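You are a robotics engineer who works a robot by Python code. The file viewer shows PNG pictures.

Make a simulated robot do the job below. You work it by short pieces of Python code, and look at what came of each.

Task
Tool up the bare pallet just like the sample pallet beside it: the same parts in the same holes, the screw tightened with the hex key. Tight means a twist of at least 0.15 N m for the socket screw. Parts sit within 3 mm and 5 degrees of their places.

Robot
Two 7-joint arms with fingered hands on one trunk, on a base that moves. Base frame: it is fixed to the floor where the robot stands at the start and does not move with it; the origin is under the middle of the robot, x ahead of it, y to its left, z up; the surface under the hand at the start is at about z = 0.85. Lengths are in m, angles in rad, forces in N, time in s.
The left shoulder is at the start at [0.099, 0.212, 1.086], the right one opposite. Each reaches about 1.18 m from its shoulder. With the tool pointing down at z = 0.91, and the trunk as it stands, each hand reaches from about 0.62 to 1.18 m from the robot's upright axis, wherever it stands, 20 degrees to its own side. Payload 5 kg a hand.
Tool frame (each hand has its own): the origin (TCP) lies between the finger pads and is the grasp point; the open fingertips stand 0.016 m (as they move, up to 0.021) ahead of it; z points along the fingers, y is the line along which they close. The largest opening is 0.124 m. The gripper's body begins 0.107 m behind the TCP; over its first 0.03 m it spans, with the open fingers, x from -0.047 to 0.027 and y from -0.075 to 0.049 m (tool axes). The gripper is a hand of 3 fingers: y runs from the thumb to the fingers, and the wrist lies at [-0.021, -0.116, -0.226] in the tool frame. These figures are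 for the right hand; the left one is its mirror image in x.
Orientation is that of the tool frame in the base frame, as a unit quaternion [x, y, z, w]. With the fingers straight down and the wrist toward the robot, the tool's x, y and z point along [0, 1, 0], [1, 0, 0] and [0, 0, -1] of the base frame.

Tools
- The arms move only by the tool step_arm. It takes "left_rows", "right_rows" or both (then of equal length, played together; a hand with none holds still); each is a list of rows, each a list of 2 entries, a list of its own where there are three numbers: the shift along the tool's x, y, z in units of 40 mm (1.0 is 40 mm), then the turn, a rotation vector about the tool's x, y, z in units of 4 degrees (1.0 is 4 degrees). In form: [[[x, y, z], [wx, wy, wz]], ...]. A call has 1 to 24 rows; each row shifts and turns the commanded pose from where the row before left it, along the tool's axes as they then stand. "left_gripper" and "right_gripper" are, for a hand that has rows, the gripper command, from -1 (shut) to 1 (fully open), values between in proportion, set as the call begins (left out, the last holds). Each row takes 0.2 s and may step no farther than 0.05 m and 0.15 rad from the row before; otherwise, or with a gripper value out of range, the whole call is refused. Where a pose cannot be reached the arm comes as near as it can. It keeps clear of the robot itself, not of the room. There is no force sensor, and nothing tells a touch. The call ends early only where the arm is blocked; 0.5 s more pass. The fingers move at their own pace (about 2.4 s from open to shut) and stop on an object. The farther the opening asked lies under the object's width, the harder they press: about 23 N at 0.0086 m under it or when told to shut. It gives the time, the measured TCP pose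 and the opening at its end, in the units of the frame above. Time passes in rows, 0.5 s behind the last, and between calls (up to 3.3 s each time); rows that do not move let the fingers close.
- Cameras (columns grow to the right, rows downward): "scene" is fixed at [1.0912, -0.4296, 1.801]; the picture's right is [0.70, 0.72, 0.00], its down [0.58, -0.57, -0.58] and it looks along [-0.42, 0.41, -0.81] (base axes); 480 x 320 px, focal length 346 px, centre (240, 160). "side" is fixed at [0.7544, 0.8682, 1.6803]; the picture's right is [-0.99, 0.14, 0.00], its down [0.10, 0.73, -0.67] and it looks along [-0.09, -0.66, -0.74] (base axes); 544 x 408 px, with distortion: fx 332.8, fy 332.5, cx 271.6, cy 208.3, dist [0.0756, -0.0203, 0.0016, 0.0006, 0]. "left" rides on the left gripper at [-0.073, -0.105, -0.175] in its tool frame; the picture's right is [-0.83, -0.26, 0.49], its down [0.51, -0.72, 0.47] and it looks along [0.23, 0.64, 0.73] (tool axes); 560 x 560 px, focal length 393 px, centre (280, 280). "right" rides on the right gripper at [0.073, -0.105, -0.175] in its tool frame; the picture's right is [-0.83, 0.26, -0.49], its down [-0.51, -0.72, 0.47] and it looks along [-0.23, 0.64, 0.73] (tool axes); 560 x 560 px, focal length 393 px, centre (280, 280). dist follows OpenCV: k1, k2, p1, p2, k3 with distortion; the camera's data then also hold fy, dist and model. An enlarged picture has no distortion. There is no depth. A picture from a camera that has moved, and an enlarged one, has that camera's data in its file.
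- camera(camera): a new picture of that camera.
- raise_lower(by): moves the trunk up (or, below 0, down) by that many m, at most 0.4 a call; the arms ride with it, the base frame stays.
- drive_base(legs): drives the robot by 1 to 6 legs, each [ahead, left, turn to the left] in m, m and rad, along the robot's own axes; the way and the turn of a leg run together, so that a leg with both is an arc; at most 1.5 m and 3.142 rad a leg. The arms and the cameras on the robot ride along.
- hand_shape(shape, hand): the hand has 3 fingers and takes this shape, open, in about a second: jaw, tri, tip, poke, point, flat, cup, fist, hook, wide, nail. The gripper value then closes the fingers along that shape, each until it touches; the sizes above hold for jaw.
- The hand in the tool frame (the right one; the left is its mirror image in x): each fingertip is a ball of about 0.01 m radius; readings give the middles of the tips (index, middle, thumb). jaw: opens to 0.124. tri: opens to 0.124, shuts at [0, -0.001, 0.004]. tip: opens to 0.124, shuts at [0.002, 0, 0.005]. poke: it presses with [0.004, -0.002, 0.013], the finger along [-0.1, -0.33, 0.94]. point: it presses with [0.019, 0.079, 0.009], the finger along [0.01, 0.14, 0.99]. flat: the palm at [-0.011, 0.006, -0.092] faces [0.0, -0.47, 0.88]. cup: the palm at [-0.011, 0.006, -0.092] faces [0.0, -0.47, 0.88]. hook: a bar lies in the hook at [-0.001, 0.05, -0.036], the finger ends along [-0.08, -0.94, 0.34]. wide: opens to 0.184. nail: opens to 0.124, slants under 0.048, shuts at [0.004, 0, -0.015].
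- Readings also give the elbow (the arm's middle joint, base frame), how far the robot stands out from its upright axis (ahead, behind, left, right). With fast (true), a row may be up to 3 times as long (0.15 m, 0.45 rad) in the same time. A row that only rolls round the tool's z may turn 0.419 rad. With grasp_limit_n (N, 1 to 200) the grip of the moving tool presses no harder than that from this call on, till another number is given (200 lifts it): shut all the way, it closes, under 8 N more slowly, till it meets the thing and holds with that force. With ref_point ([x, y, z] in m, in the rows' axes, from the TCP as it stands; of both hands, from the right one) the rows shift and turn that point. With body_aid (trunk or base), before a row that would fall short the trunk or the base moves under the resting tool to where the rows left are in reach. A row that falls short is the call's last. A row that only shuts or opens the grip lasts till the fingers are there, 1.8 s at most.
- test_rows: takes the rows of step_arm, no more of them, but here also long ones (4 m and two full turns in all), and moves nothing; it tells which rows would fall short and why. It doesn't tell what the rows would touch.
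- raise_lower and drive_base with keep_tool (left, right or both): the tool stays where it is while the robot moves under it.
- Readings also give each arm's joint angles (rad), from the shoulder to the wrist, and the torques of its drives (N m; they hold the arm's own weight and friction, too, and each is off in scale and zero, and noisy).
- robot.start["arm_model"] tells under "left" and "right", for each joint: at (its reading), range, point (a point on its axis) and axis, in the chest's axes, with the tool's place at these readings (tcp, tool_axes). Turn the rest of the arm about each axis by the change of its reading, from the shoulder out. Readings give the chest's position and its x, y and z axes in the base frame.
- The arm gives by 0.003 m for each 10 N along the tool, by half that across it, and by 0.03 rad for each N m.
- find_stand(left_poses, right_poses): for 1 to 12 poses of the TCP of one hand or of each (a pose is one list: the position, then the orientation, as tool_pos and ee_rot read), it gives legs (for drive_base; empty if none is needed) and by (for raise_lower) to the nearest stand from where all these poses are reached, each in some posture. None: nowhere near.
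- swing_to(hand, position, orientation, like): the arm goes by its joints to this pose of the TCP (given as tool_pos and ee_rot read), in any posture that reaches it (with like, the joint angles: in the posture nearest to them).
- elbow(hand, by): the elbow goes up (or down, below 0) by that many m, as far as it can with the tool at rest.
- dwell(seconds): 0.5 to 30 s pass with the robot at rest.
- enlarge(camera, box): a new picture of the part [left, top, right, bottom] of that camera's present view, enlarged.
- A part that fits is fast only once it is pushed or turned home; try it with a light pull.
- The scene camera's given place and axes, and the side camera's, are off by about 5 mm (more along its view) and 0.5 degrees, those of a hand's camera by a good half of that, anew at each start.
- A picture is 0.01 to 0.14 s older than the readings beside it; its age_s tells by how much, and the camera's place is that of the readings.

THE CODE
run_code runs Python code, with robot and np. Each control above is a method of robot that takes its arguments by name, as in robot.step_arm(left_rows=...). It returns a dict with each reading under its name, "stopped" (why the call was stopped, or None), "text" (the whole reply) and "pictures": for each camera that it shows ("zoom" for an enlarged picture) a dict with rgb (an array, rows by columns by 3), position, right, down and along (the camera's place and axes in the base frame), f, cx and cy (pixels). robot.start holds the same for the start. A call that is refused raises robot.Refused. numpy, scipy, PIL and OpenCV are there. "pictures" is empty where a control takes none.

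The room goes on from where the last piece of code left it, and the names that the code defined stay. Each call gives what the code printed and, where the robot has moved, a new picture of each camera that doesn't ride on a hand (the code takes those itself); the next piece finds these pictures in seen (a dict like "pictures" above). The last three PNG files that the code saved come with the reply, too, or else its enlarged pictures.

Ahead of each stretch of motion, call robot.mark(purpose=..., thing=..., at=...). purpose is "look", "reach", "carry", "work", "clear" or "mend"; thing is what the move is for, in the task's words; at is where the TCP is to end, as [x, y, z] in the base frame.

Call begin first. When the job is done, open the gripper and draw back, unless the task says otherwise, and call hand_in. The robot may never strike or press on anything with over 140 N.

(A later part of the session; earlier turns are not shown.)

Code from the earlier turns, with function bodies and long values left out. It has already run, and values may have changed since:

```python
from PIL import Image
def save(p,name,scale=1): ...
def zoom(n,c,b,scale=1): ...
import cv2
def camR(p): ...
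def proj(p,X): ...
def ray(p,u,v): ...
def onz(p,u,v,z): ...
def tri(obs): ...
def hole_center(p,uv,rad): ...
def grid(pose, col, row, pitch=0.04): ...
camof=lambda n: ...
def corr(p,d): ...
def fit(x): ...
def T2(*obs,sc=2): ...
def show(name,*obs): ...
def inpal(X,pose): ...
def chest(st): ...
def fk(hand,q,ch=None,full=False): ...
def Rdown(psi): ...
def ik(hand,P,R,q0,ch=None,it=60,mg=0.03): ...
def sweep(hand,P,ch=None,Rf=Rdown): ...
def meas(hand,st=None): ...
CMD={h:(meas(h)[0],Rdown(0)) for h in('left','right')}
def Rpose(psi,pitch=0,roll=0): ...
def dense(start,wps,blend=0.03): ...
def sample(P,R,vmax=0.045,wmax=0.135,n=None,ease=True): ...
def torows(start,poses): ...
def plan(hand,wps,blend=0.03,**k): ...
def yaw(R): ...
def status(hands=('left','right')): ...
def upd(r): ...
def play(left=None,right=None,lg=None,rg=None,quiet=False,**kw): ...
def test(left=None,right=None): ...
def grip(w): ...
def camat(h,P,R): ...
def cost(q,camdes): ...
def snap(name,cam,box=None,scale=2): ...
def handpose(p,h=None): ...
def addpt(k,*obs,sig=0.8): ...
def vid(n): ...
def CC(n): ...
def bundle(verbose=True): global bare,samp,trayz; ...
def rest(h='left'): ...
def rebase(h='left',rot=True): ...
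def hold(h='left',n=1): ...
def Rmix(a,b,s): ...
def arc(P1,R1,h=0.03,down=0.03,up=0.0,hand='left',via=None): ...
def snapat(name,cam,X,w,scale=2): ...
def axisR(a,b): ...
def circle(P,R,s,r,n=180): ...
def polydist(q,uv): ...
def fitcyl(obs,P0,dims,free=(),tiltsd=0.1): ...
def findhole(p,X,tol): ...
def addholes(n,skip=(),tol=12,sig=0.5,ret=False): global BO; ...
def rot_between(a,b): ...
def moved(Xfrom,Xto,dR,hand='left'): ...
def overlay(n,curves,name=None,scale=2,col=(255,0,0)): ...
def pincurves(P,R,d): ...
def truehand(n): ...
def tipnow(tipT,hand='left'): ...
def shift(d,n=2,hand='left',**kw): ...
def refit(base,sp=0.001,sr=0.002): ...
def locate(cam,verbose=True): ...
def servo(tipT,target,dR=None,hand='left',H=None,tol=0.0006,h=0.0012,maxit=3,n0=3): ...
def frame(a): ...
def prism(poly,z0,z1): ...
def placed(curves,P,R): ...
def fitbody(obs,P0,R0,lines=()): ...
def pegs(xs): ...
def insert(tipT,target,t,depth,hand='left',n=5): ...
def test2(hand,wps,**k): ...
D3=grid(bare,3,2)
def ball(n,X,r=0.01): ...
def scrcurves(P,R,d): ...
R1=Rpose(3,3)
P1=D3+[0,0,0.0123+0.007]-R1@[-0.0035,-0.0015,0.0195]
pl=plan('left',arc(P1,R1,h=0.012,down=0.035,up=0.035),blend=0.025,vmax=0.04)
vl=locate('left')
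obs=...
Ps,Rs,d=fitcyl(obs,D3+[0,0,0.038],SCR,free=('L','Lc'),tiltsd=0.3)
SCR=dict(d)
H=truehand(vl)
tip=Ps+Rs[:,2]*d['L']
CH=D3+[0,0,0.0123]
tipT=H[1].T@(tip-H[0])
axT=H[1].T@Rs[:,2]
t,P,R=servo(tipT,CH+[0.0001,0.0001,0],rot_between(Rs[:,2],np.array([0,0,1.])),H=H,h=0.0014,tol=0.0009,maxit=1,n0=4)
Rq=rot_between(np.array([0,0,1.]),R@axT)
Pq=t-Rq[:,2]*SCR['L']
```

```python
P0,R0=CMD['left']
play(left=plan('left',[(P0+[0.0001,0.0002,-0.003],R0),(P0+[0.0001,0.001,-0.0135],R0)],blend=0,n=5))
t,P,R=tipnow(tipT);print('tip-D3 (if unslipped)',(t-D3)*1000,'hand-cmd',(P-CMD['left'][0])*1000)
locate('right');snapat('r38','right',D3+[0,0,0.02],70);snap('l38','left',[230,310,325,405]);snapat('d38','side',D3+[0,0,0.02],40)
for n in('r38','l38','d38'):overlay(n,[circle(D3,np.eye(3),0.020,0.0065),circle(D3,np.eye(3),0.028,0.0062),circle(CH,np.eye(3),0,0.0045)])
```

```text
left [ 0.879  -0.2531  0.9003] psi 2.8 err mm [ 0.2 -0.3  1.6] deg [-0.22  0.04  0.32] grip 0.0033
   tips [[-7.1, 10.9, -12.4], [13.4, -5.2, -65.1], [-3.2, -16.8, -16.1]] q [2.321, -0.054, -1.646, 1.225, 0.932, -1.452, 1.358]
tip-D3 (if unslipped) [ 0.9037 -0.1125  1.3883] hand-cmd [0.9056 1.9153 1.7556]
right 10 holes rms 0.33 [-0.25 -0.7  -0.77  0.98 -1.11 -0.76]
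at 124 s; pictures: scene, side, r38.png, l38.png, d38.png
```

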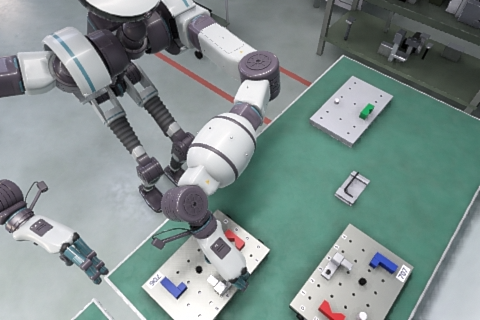

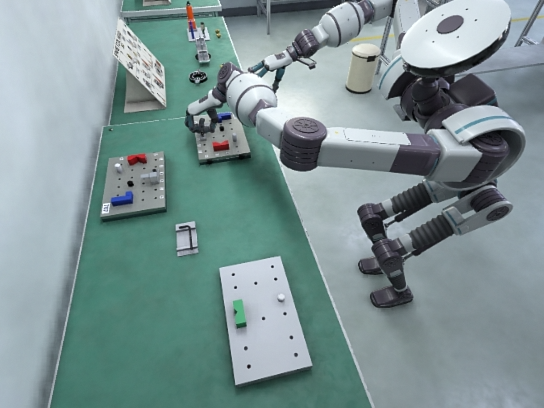

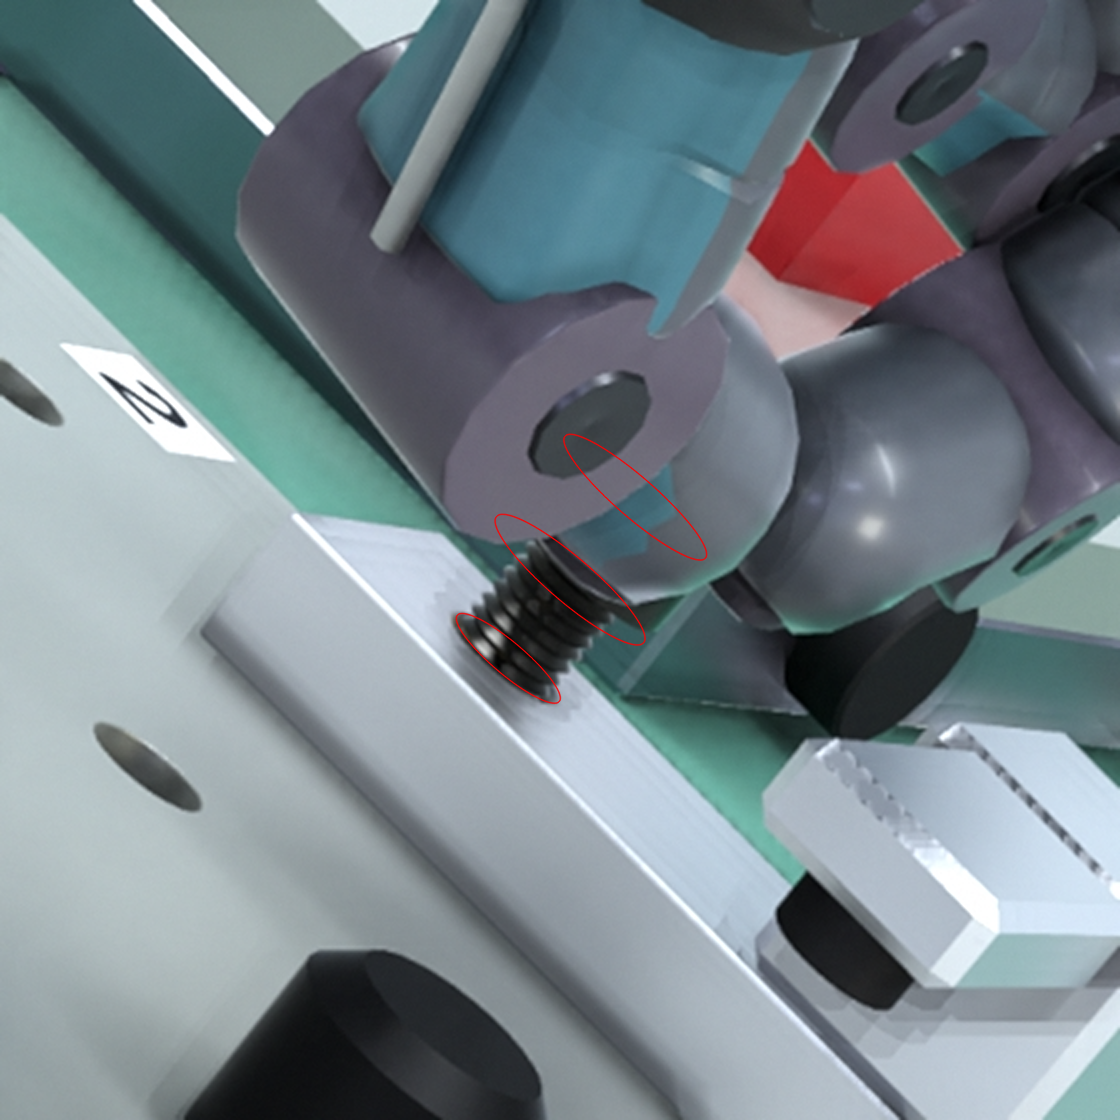

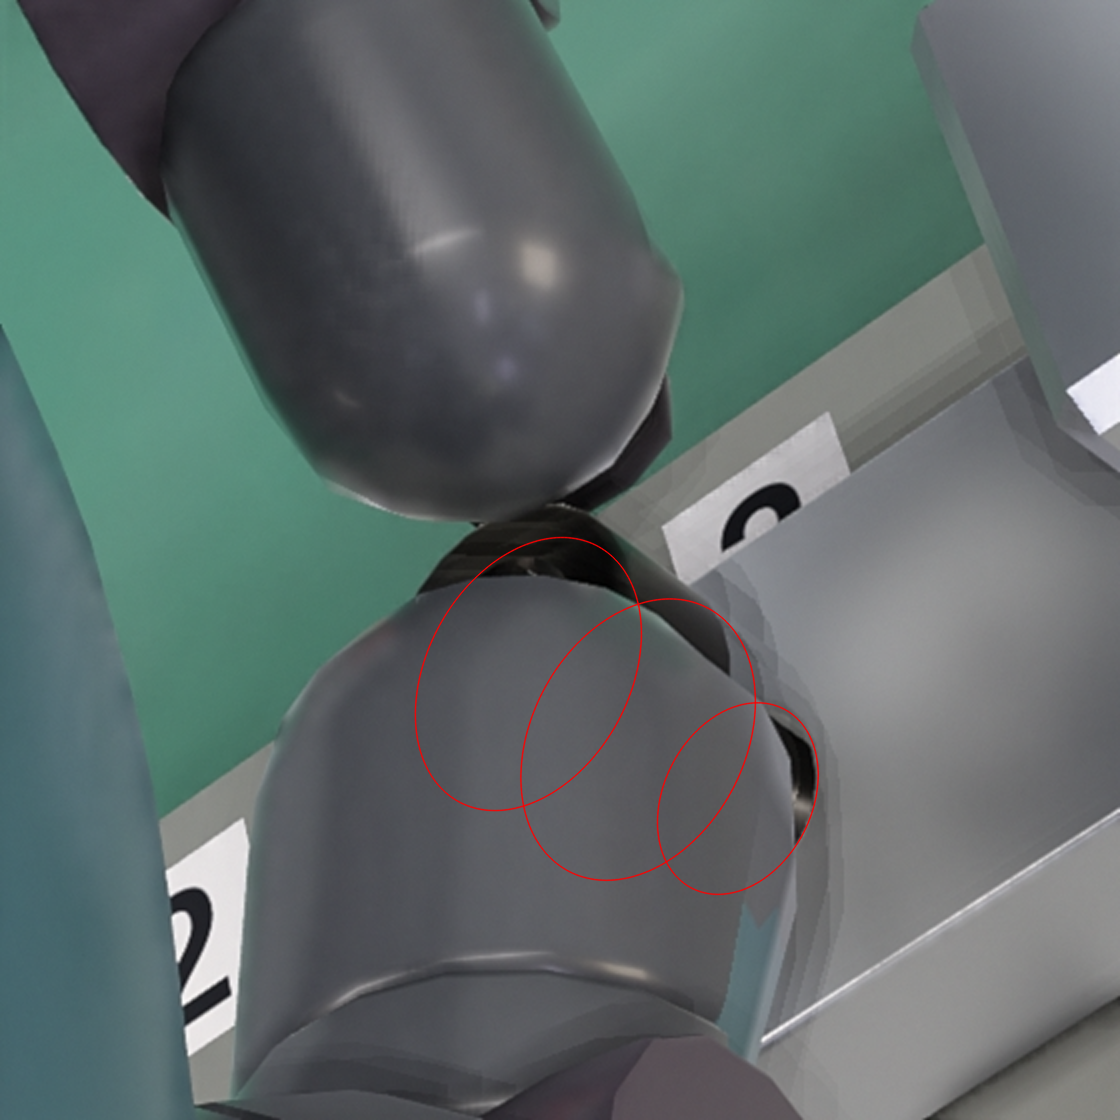

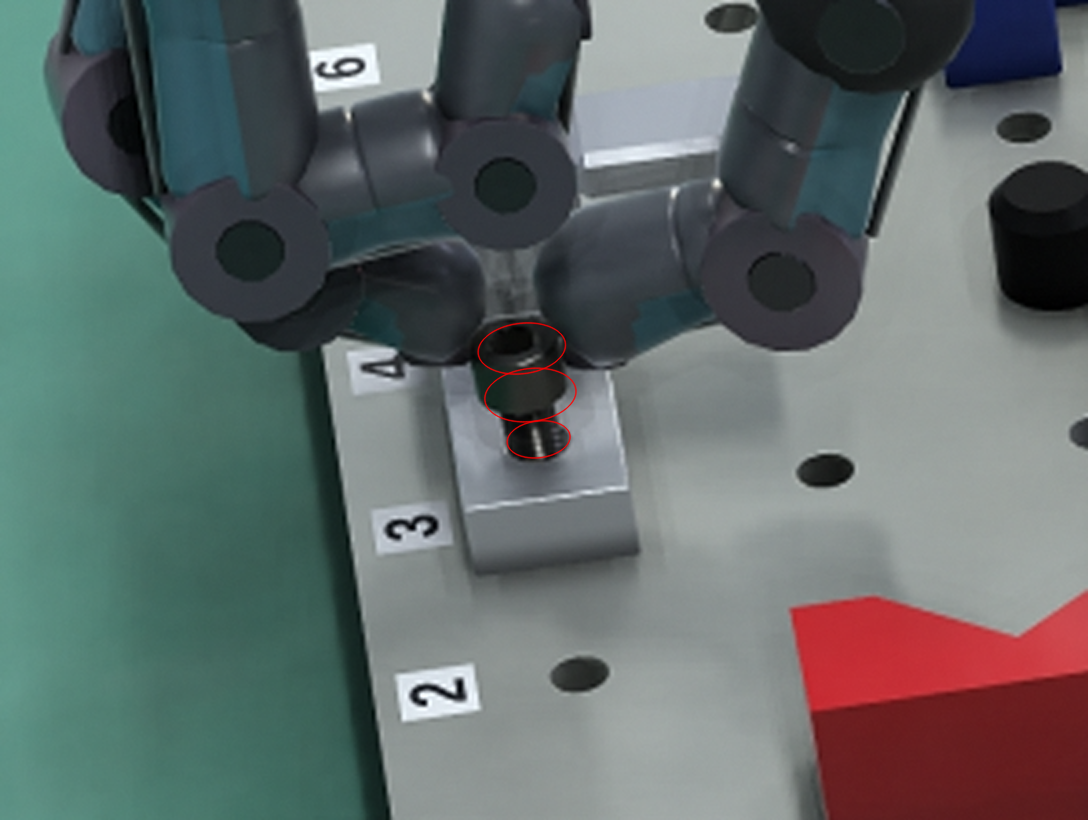

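```python
shift([-0.0011,0.0002,-0.002],n=3);status(['left'])
t,P,R=tipnow(tipT);print('tip-D3 (if unslipped)',(t-D3)*1000,'hand-cmd',(P-CMD['left'][0])*1000)
locate('right');snapat('r39','right',D3+[0,0,0.02],70);snapat('d39','side',D3+[0,0,0.02],40)
for n in('r39','d39'):overlay(n,[circle(D3,np.eye(3),0.020,0.0065),circle(D3,np.eye(3),0.028,0.0062),circle(CH,np.eye(3),0,0.0045)])
```

```text
left [ 0.878  -0.2523  0.8988] psi 2.8 err mm [0.3 0.3 2.1] deg [-0.22  0.04  0.32] grip 0.0035
   tips [[-6.5, 10.5, -14.3], [13.4, -5.2, -65.1], [-3.2, -16.8, -16.1]] q [2.32, -0.051, -1.646, 1.236, 0.929, -1.454, 1.363]
tip-D3 (if unslipped) [-1.4151  0.718  -0.3991] hand-cmd [-0.3082  2.5546  1.966 ]
right 10 holes rms 0.38 [-0.29 -0.7  -0.78  1.04 -1.04 -0.72]
at 125 s; pictures: scene, side, r39.png, d39.png
```

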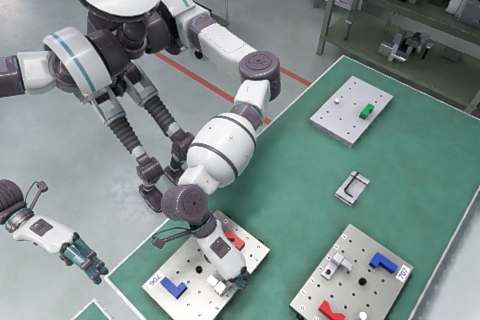

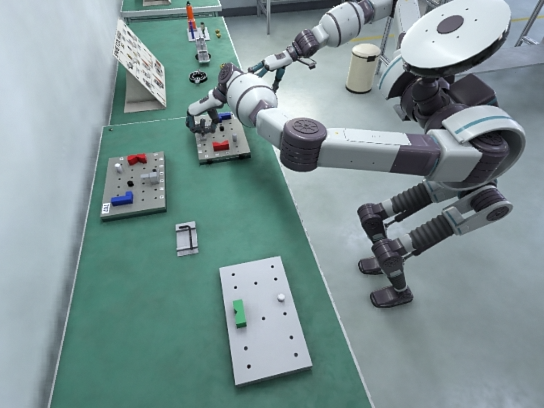

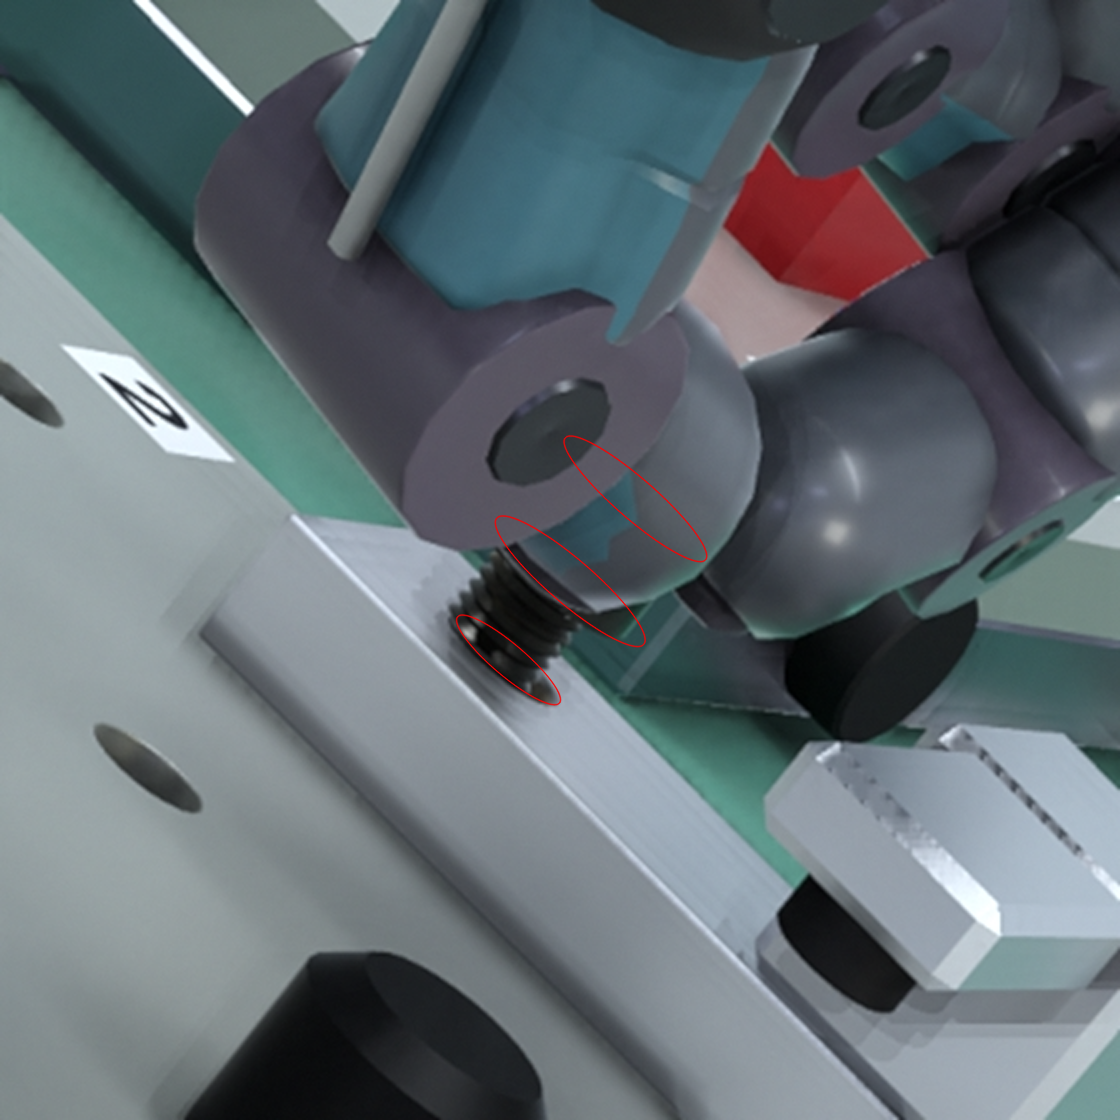

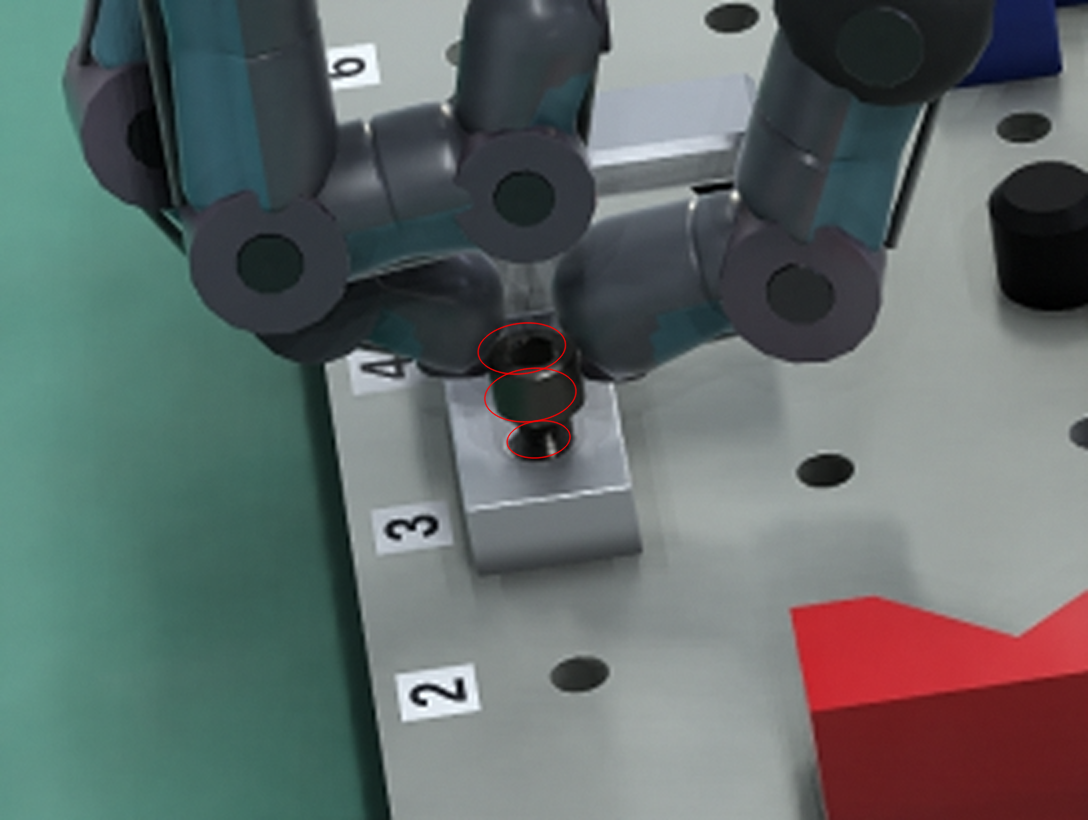

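```python
shift([0.0006,-0.0005,-0.0025],n=3);status(['left'])
t,P,R=tipnow(tipT);print('tip-D3 (if unslipped)',(t-D3)*1000,'hand-cmd',(P-CMD['left'][0])*1000)
locate('right');snapat('r39','right',D3+[0,0,0.02],70);snapat('d39','side',D3+[0,0,0.02],40);snap('l39','left',[230,310,325,405])
for n in('r39','d39','l39'):overlay(n,[circle(D3,np.eye(3),0.018,0.0065),circle(D3,np.eye(3),0.026,0.0062),circle(CH,np.eye(3),0,0.0045)])
```

```text
left [ 0.878  -0.2512  0.8959] psi 2.8 err mm [-0.3  1.9  1.7] deg [-0.3  -0.04  0.31] grip 0.0036
   tips [[-6.6, 10.5, -14.1], [12.6, -4.1, -65.8], [-3.6, -15.5, -17.5]] q [2.316, -0.052, -1.648, 1.232, 0.927, -1.452, 1.363]
tip-D3 (if unslipped) [-0.3908  0.9152 -2.5649] hand-cmd [0.1107 3.2542 2.3008]
right 10 holes rms 0.36 [-0.26 -0.78 -0.79  0.97 -0.95 -0.87]
at 126 s; pictures: scene, side, r39.png, d39.png, l39.png
```

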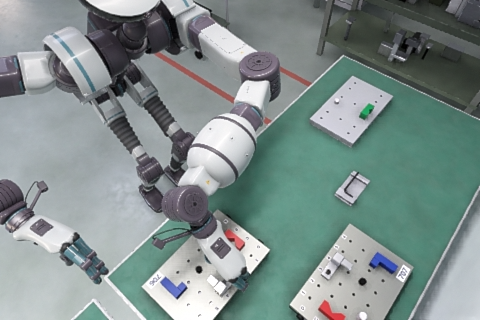

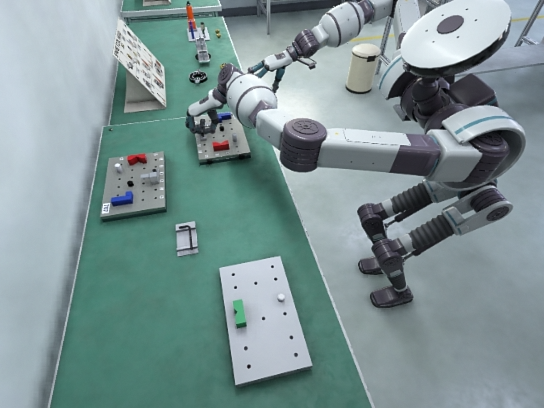

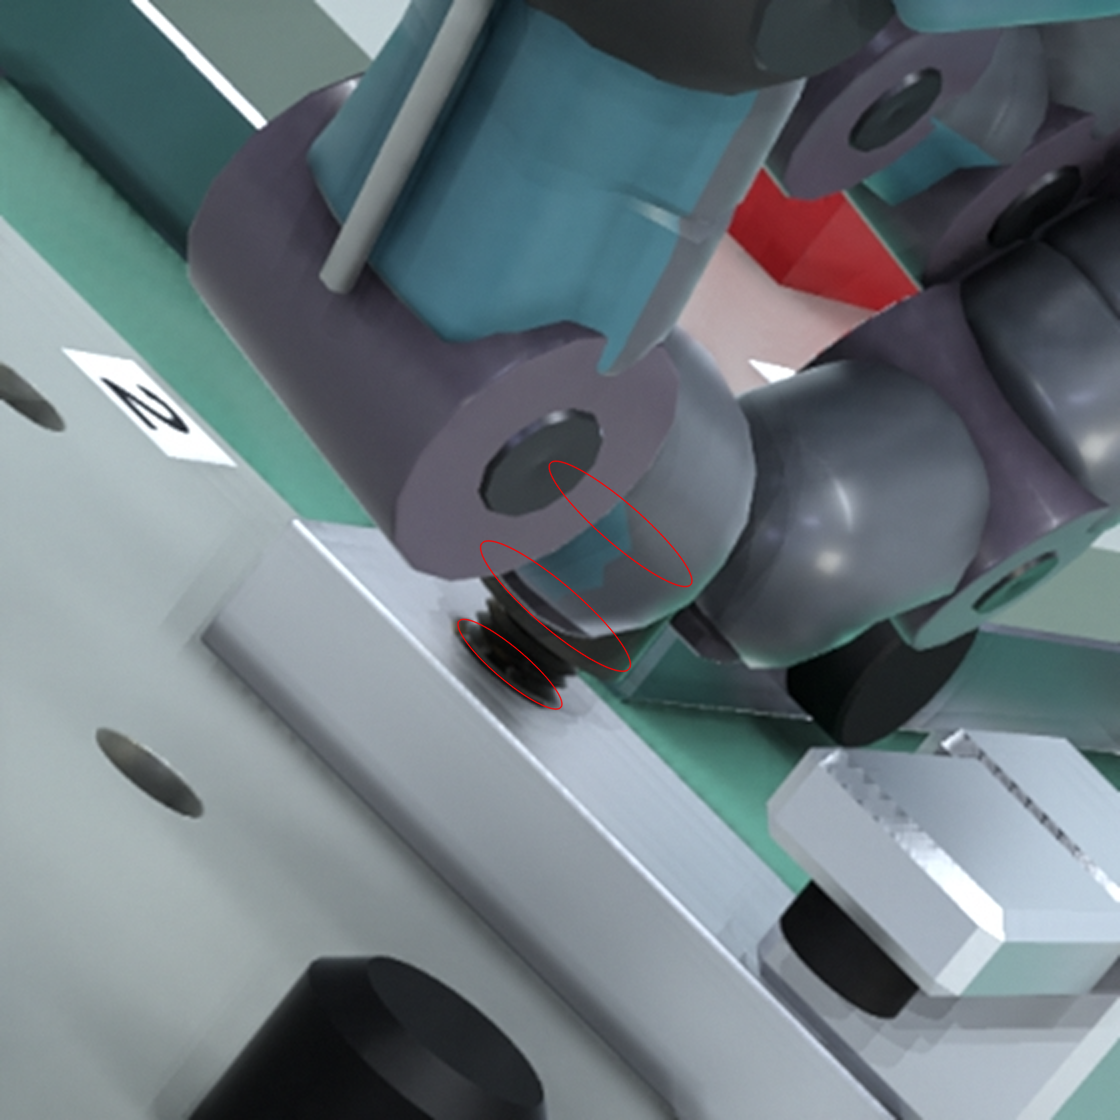

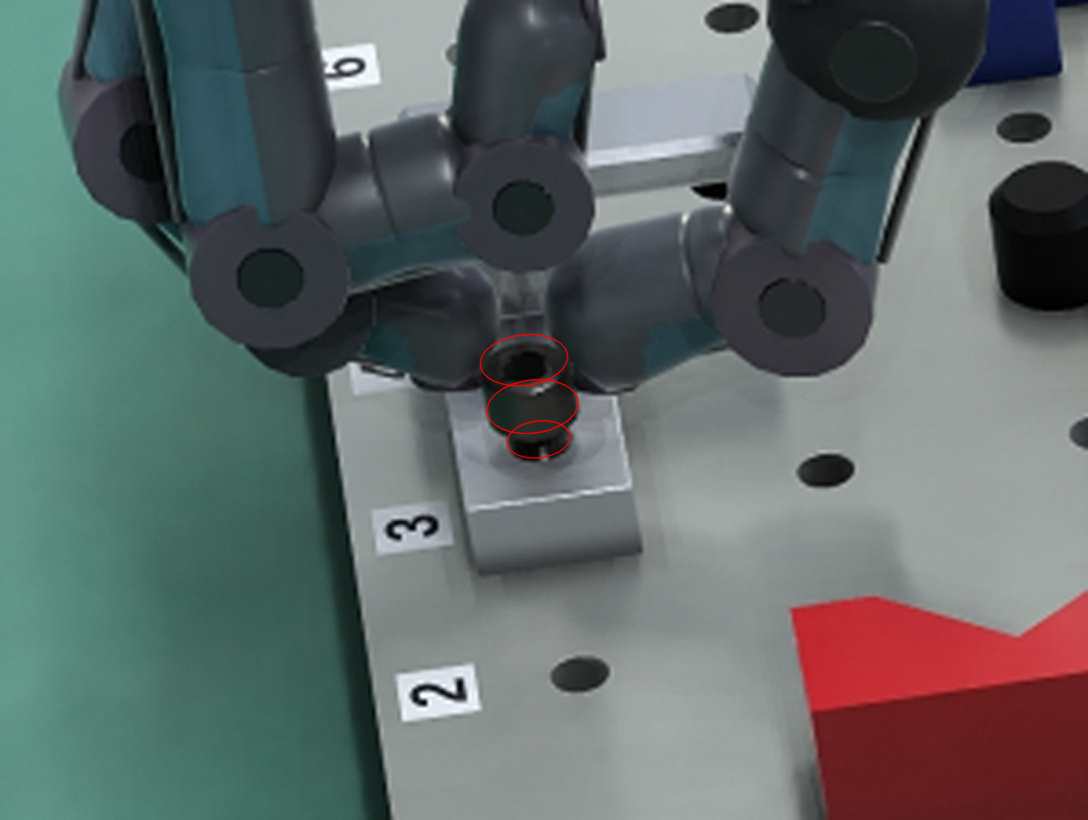

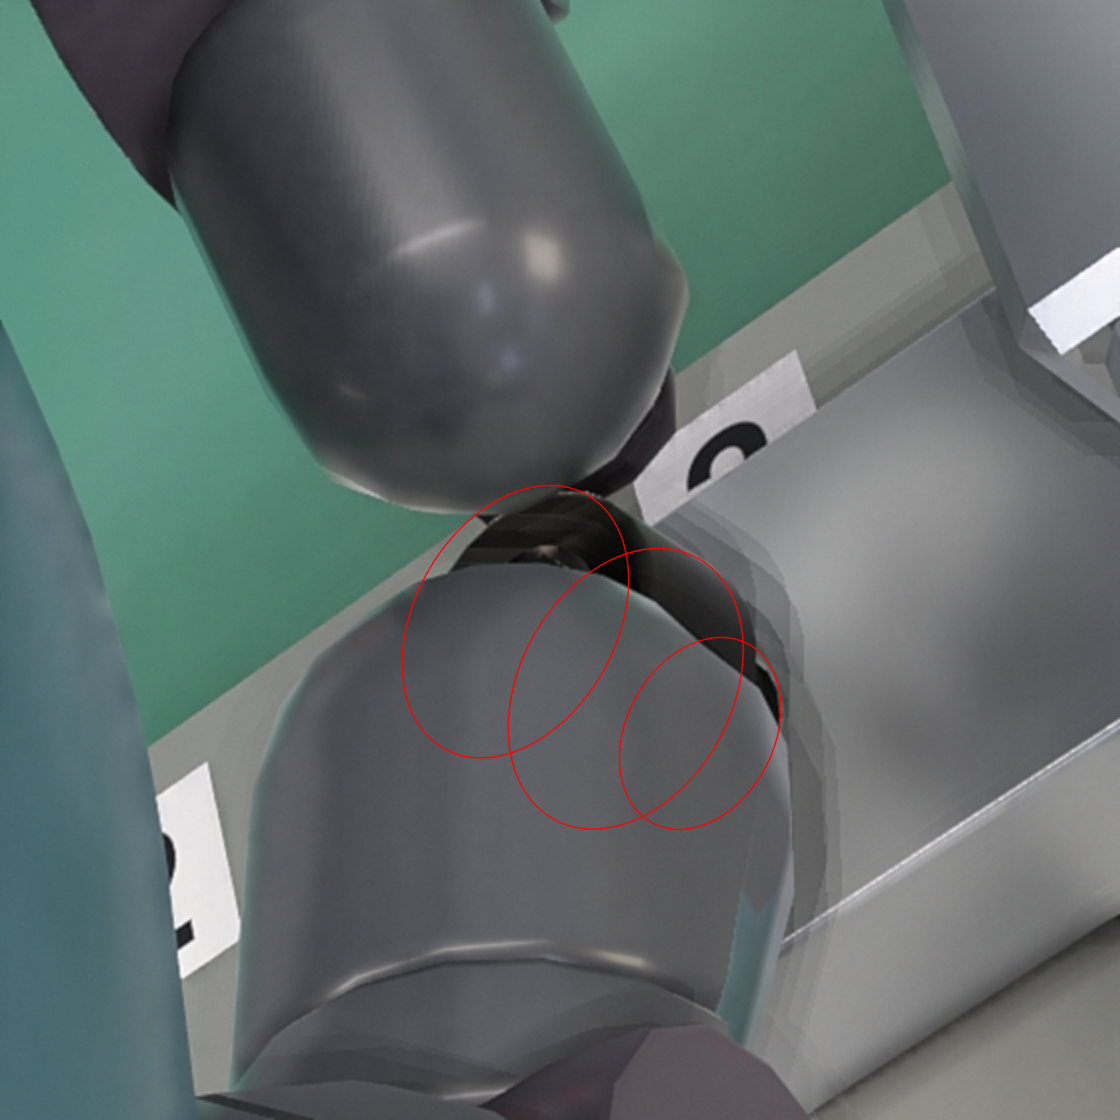

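```python
def about(P,R,C,deg,dz=0):
    Q=frame(deg);return C+Q@(P-C)+[0,0,dz],Q@R
robot.mark(purpose='work',thing='socket screw',at=(CMD['left'][0]-[0,0,0.002]).tolist())
off=P-CMD['left'][0]
shift([0,-0.0004,-0.0018],n=2);status(['left'])
t,P,R=tipnow(tipT);print('tip-D3 (if unslipped)',(t-D3)*1000,'hand-cmd',(P-CMD['left'][0])*1000)
locate('right');snapat('r40','right',D3+[0,0,0.02],70);snapat('d40','side',D3+[0,0,0.02],40)
for n in('r40','d40'):overlay(n,[circle(D3,np.eye(3),0.017,0.0065),circle(D3,np.eye(3),0.025,0.0062),circle(CH,np.eye(3),0,0.0045)])
```

```text
left [ 0.8788 -0.2519  0.8942] psi 3.0 err mm [0.5 1.6 1.8] deg [-0.38 -0.14  0.46] grip 0.0036
   tips [[-5.6, 9.4, -14.1], [12.9, -3.8, -68.0], [-2.3, -15.7, -16.2]] q [2.314, -0.054, -1.646, 1.229, 0.923, -1.452, 1.363]
tip-D3 (if unslipped) [-0.6464 -1.8127 -4.1058] hand-cmd [-0.1296  0.9639  2.5516]
right 10 holes rms 0.38 [-0.27 -0.79 -0.83  1.   -0.97 -0.77]
at 127 s; pictures: scene, side, r40.png, d40.png
```

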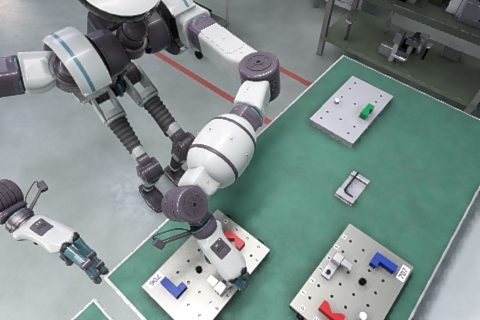

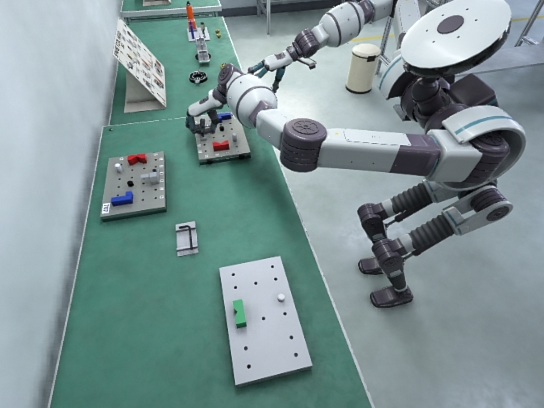

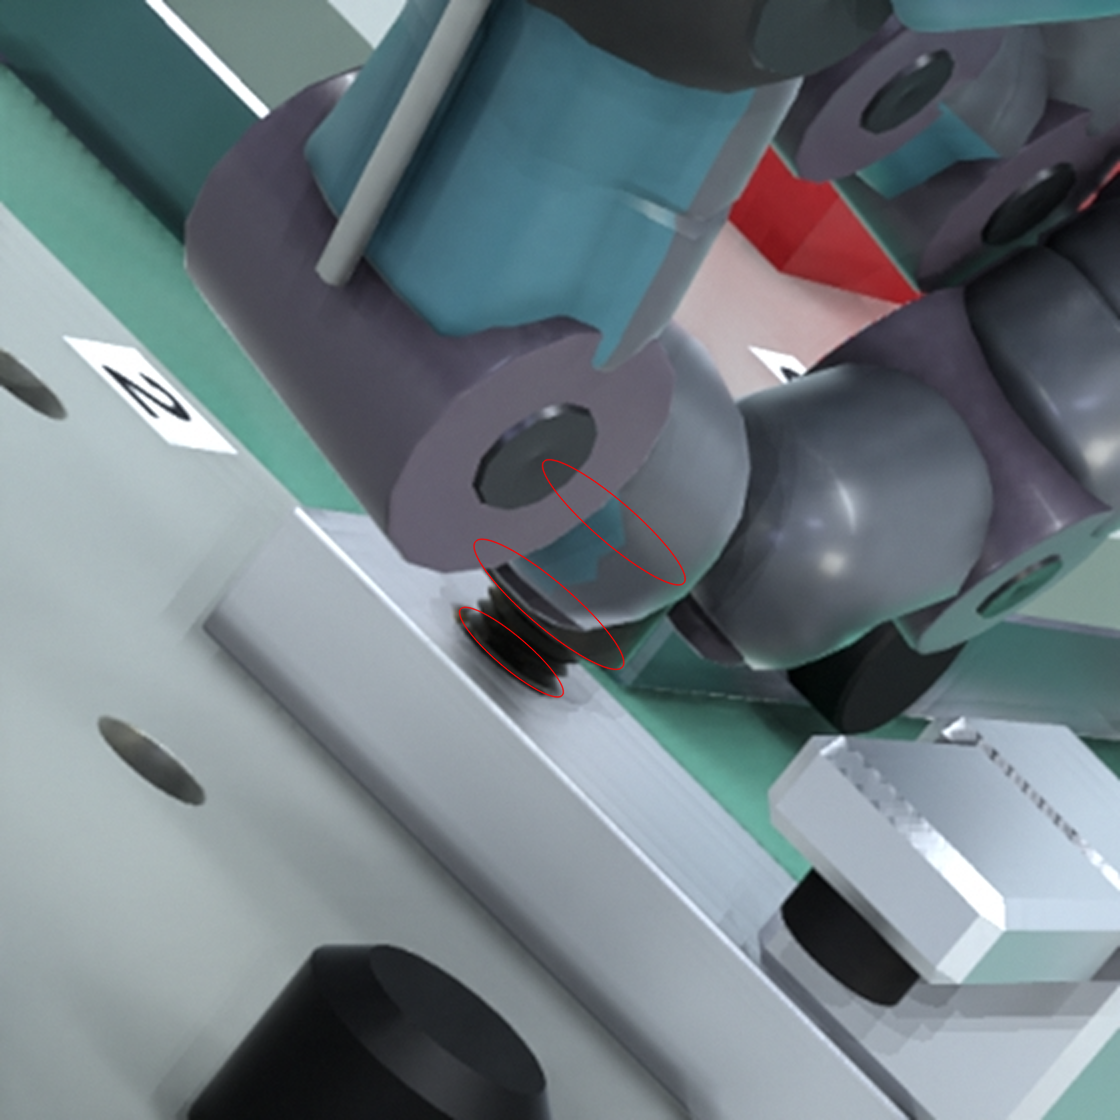

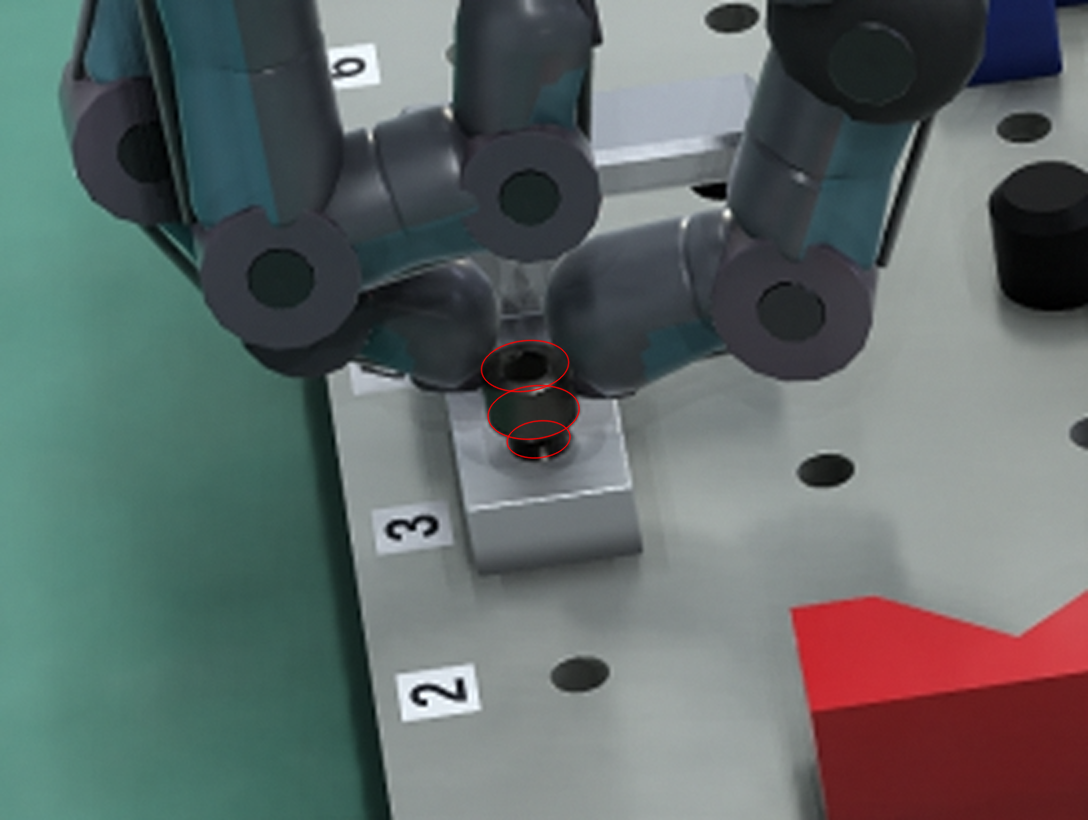

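```python
P0,R0=CMD['left'];Cc=D3-np.array([0.0,0.0018,0])
ps=[about(P0+[0,0,0.0006],R0,Cc,-a) for a in(4,11,18,25,30)]
robot.mark(purpose='work',thing='socket screw',at=ps[-1][0].tolist())
test(left=ps)
play(left=ps)
robot.mark(purpose='clear',thing='socket screw',at=(ps[-1][0]+[0,0,0.05]).tolist())
play(left=hold(),lg=grip(0.024))
vl=locate('left');locate('right');snapat('r41','right',D3+[0,0,0.02],70);snapat('l41','left',D3+[0,0,0.024],94)
for n in('r41','l41'):overlay(n,[circle(D3,np.eye(3),0.0173,0.0065),circle(D3,np.eye(3),0.0253,0.0062),circle(CH,np.eye(3),0,0.0045)],name=n+'o')
```

```text
every row is in reach
left fingertips at the last pose, as now bent (base frame): [[0.884, -0.266, 0.908], [0.872, -0.244, 0.962], [0.862, -0.25, 0.907]]
left [ 0.8792 -0.2557  0.8943] psi -27.5 err mm [ 0.2 -0.3  1.3] deg [0.05 0.08 0.02] grip 0.0033
   tips [[-5.7, 9.8, -13.4], [13.5, -2.6, -69.4], [-3.5, -16.5, -15.9]] q [2.271, 0.082, -1.6, 1.333, 0.99, -1.11, 0.899]
left [ 0.8784 -0.2545  0.8942] psi -27.3 err mm [-0.6  0.9  1.2] deg [-0.09  0.27  0.17] grip 0.025
   tips [[-3.7, 22.7, -14.1], [12.5, -4.6, -58.0], [-3.2, -22.7, -16.1]] q [2.269, 0.084, -1.6, 1.333, 0.988, -1.11, 0.902]
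left 9 holes rms 0.49 [-0.9  -0.94 -0.35  0.09 -0.84  2.54]
right 10 holes rms 0.38 [-0.15 -0.7  -0.84  1.05 -1.23 -0.78]
at 130 s; pictures: scene, side, l41.png, r41o.png, l41o.png
```

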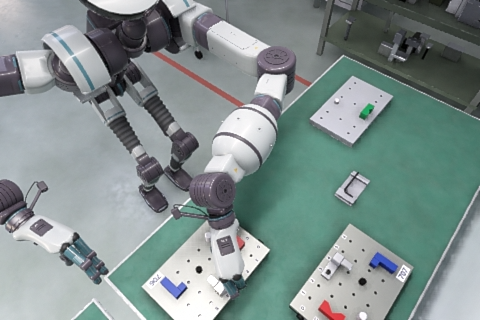

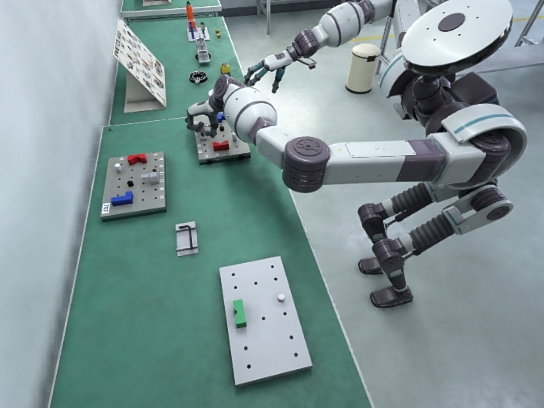

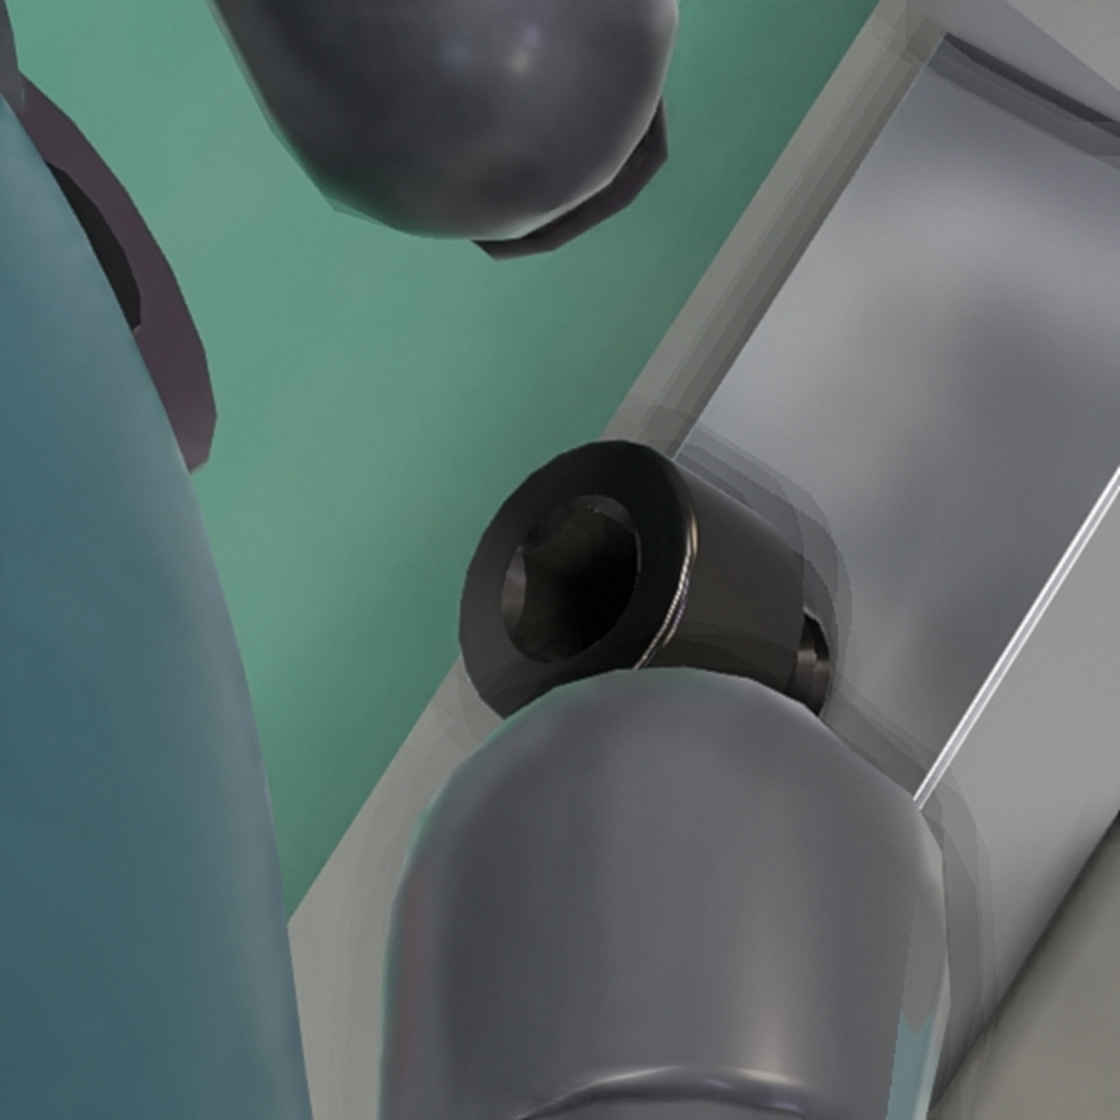

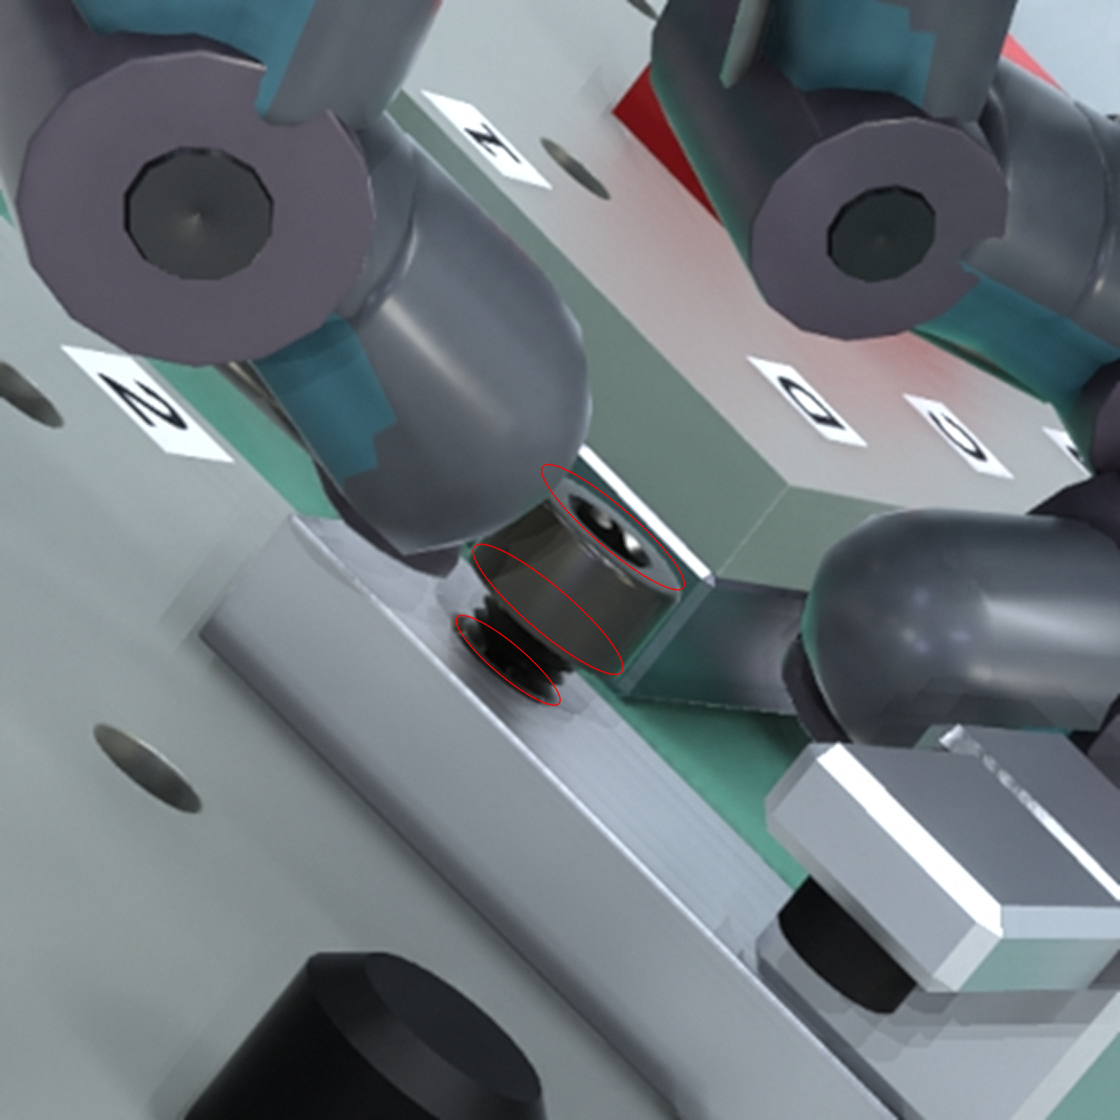

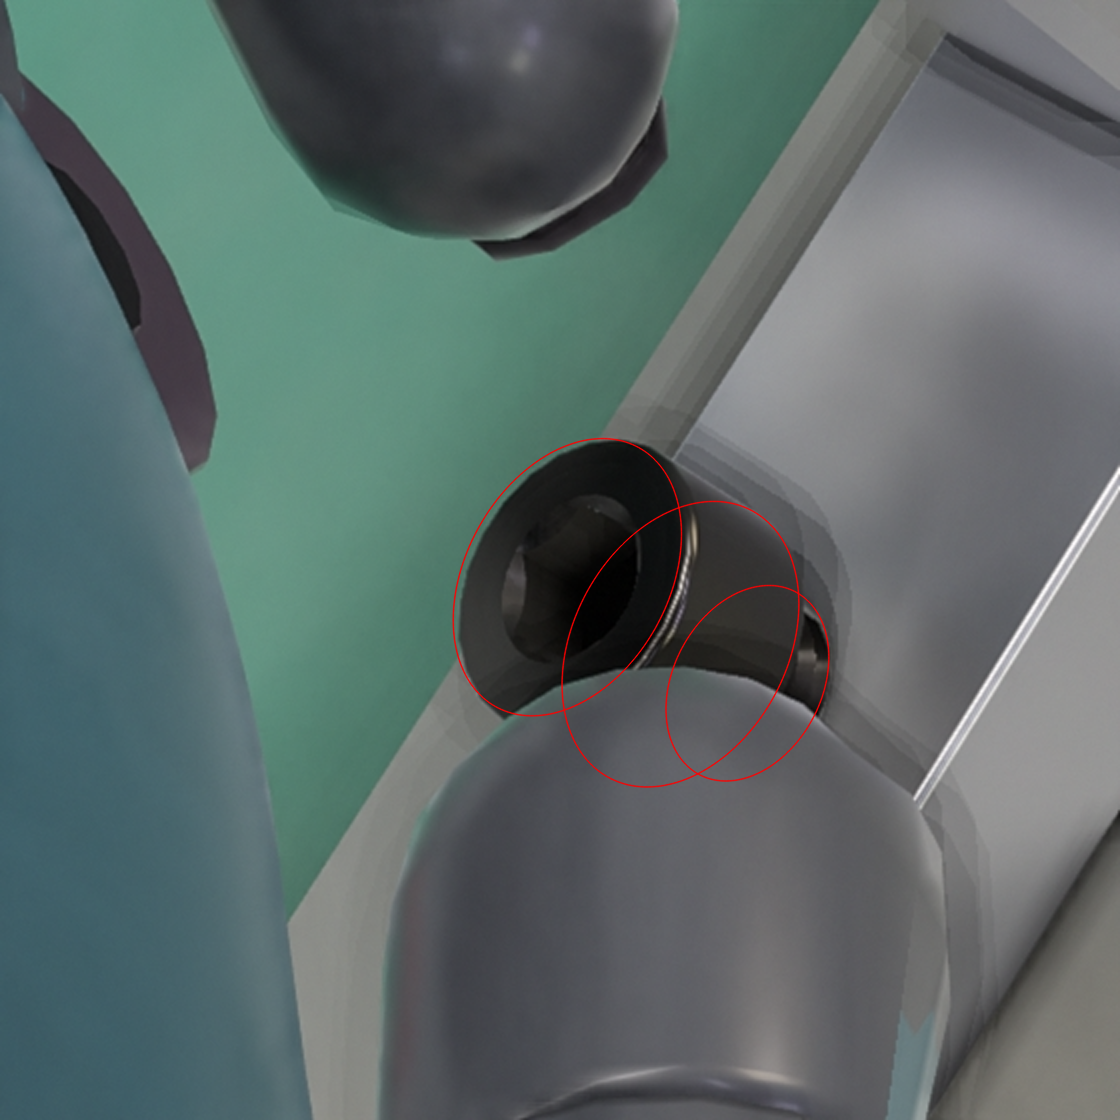

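```python
def topview(n,Cn,half=0.008,N=480,gain=None,gamma=0.6):
    p=CC(n);g=np.linspace(-half,half,N);xx,yy=np.meshgrid(g,-g)
    uv=proj(p,np.c_[Cn[0]+xx.ravel(),Cn[1]+yy.ravel(),np.full(N*N,Cn[2])])-0.5
    im=cv2.remap(np.asarray(p['rgb']).astype('float32'),uv[:,0].reshape(N,N).astype('float32'),uv[:,1].reshape(N,N).astype('float32'),cv2.INTER_CUBIC)
    im=np.clip(im/(gain or 80),0,1)**gamma*255
    return im.astype('uint8').copy()
def drawhex(im,ang,half=0.008,r=0.00355,c=(0,0),col=(255,0,0)):
    N=im.shape[0]
    for k in range(6):
        a=np.radians(ang+60*k)
        q=[(int(N/2+(c[0]+rr*np.cos(a))/half*N/2),int(N/2-(c[1]+rr*np.sin(a))/half*N/2)) for rr in(r+0.0004,r+0.0016)]
        cv2.line(im,q[0],q[1],col,1,cv2.LINE_AA)
    return im
Ps,Rs,d=fitcyl([('l41','circ',('h','rt'),[(460,620),(480,535),(540,466),(610,440),(660,450),(692,530),(680,600),(640,665),(475,685)]),('r41','circ',('h','rt'),[(553,482),(590,540),(660,588),(681,590),(630,530)]),('r41','circ',('z0','r'),[(470,548),(520,615),(610,672)])],D3+[0,0,0.017],SCR,tiltsd=0.005)
print((Ps-D3)*1000);ST_top=Ps+[0,0,0.008]
im=topview('l41',ST_top,N=800);Image.fromarray(im).save('hex.png')
```

```text
rms(0.1mm) 2.71 P [ 0.8745 -0.2541  0.8946] axis [ 0.0001 -0.0081  1.    ] sd [0.0002 0.0001 0.0001 0.0108 0.0046] {}
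[-0.499  -0.1405 17.3268]
at 130 s; pictures: hex.png
```

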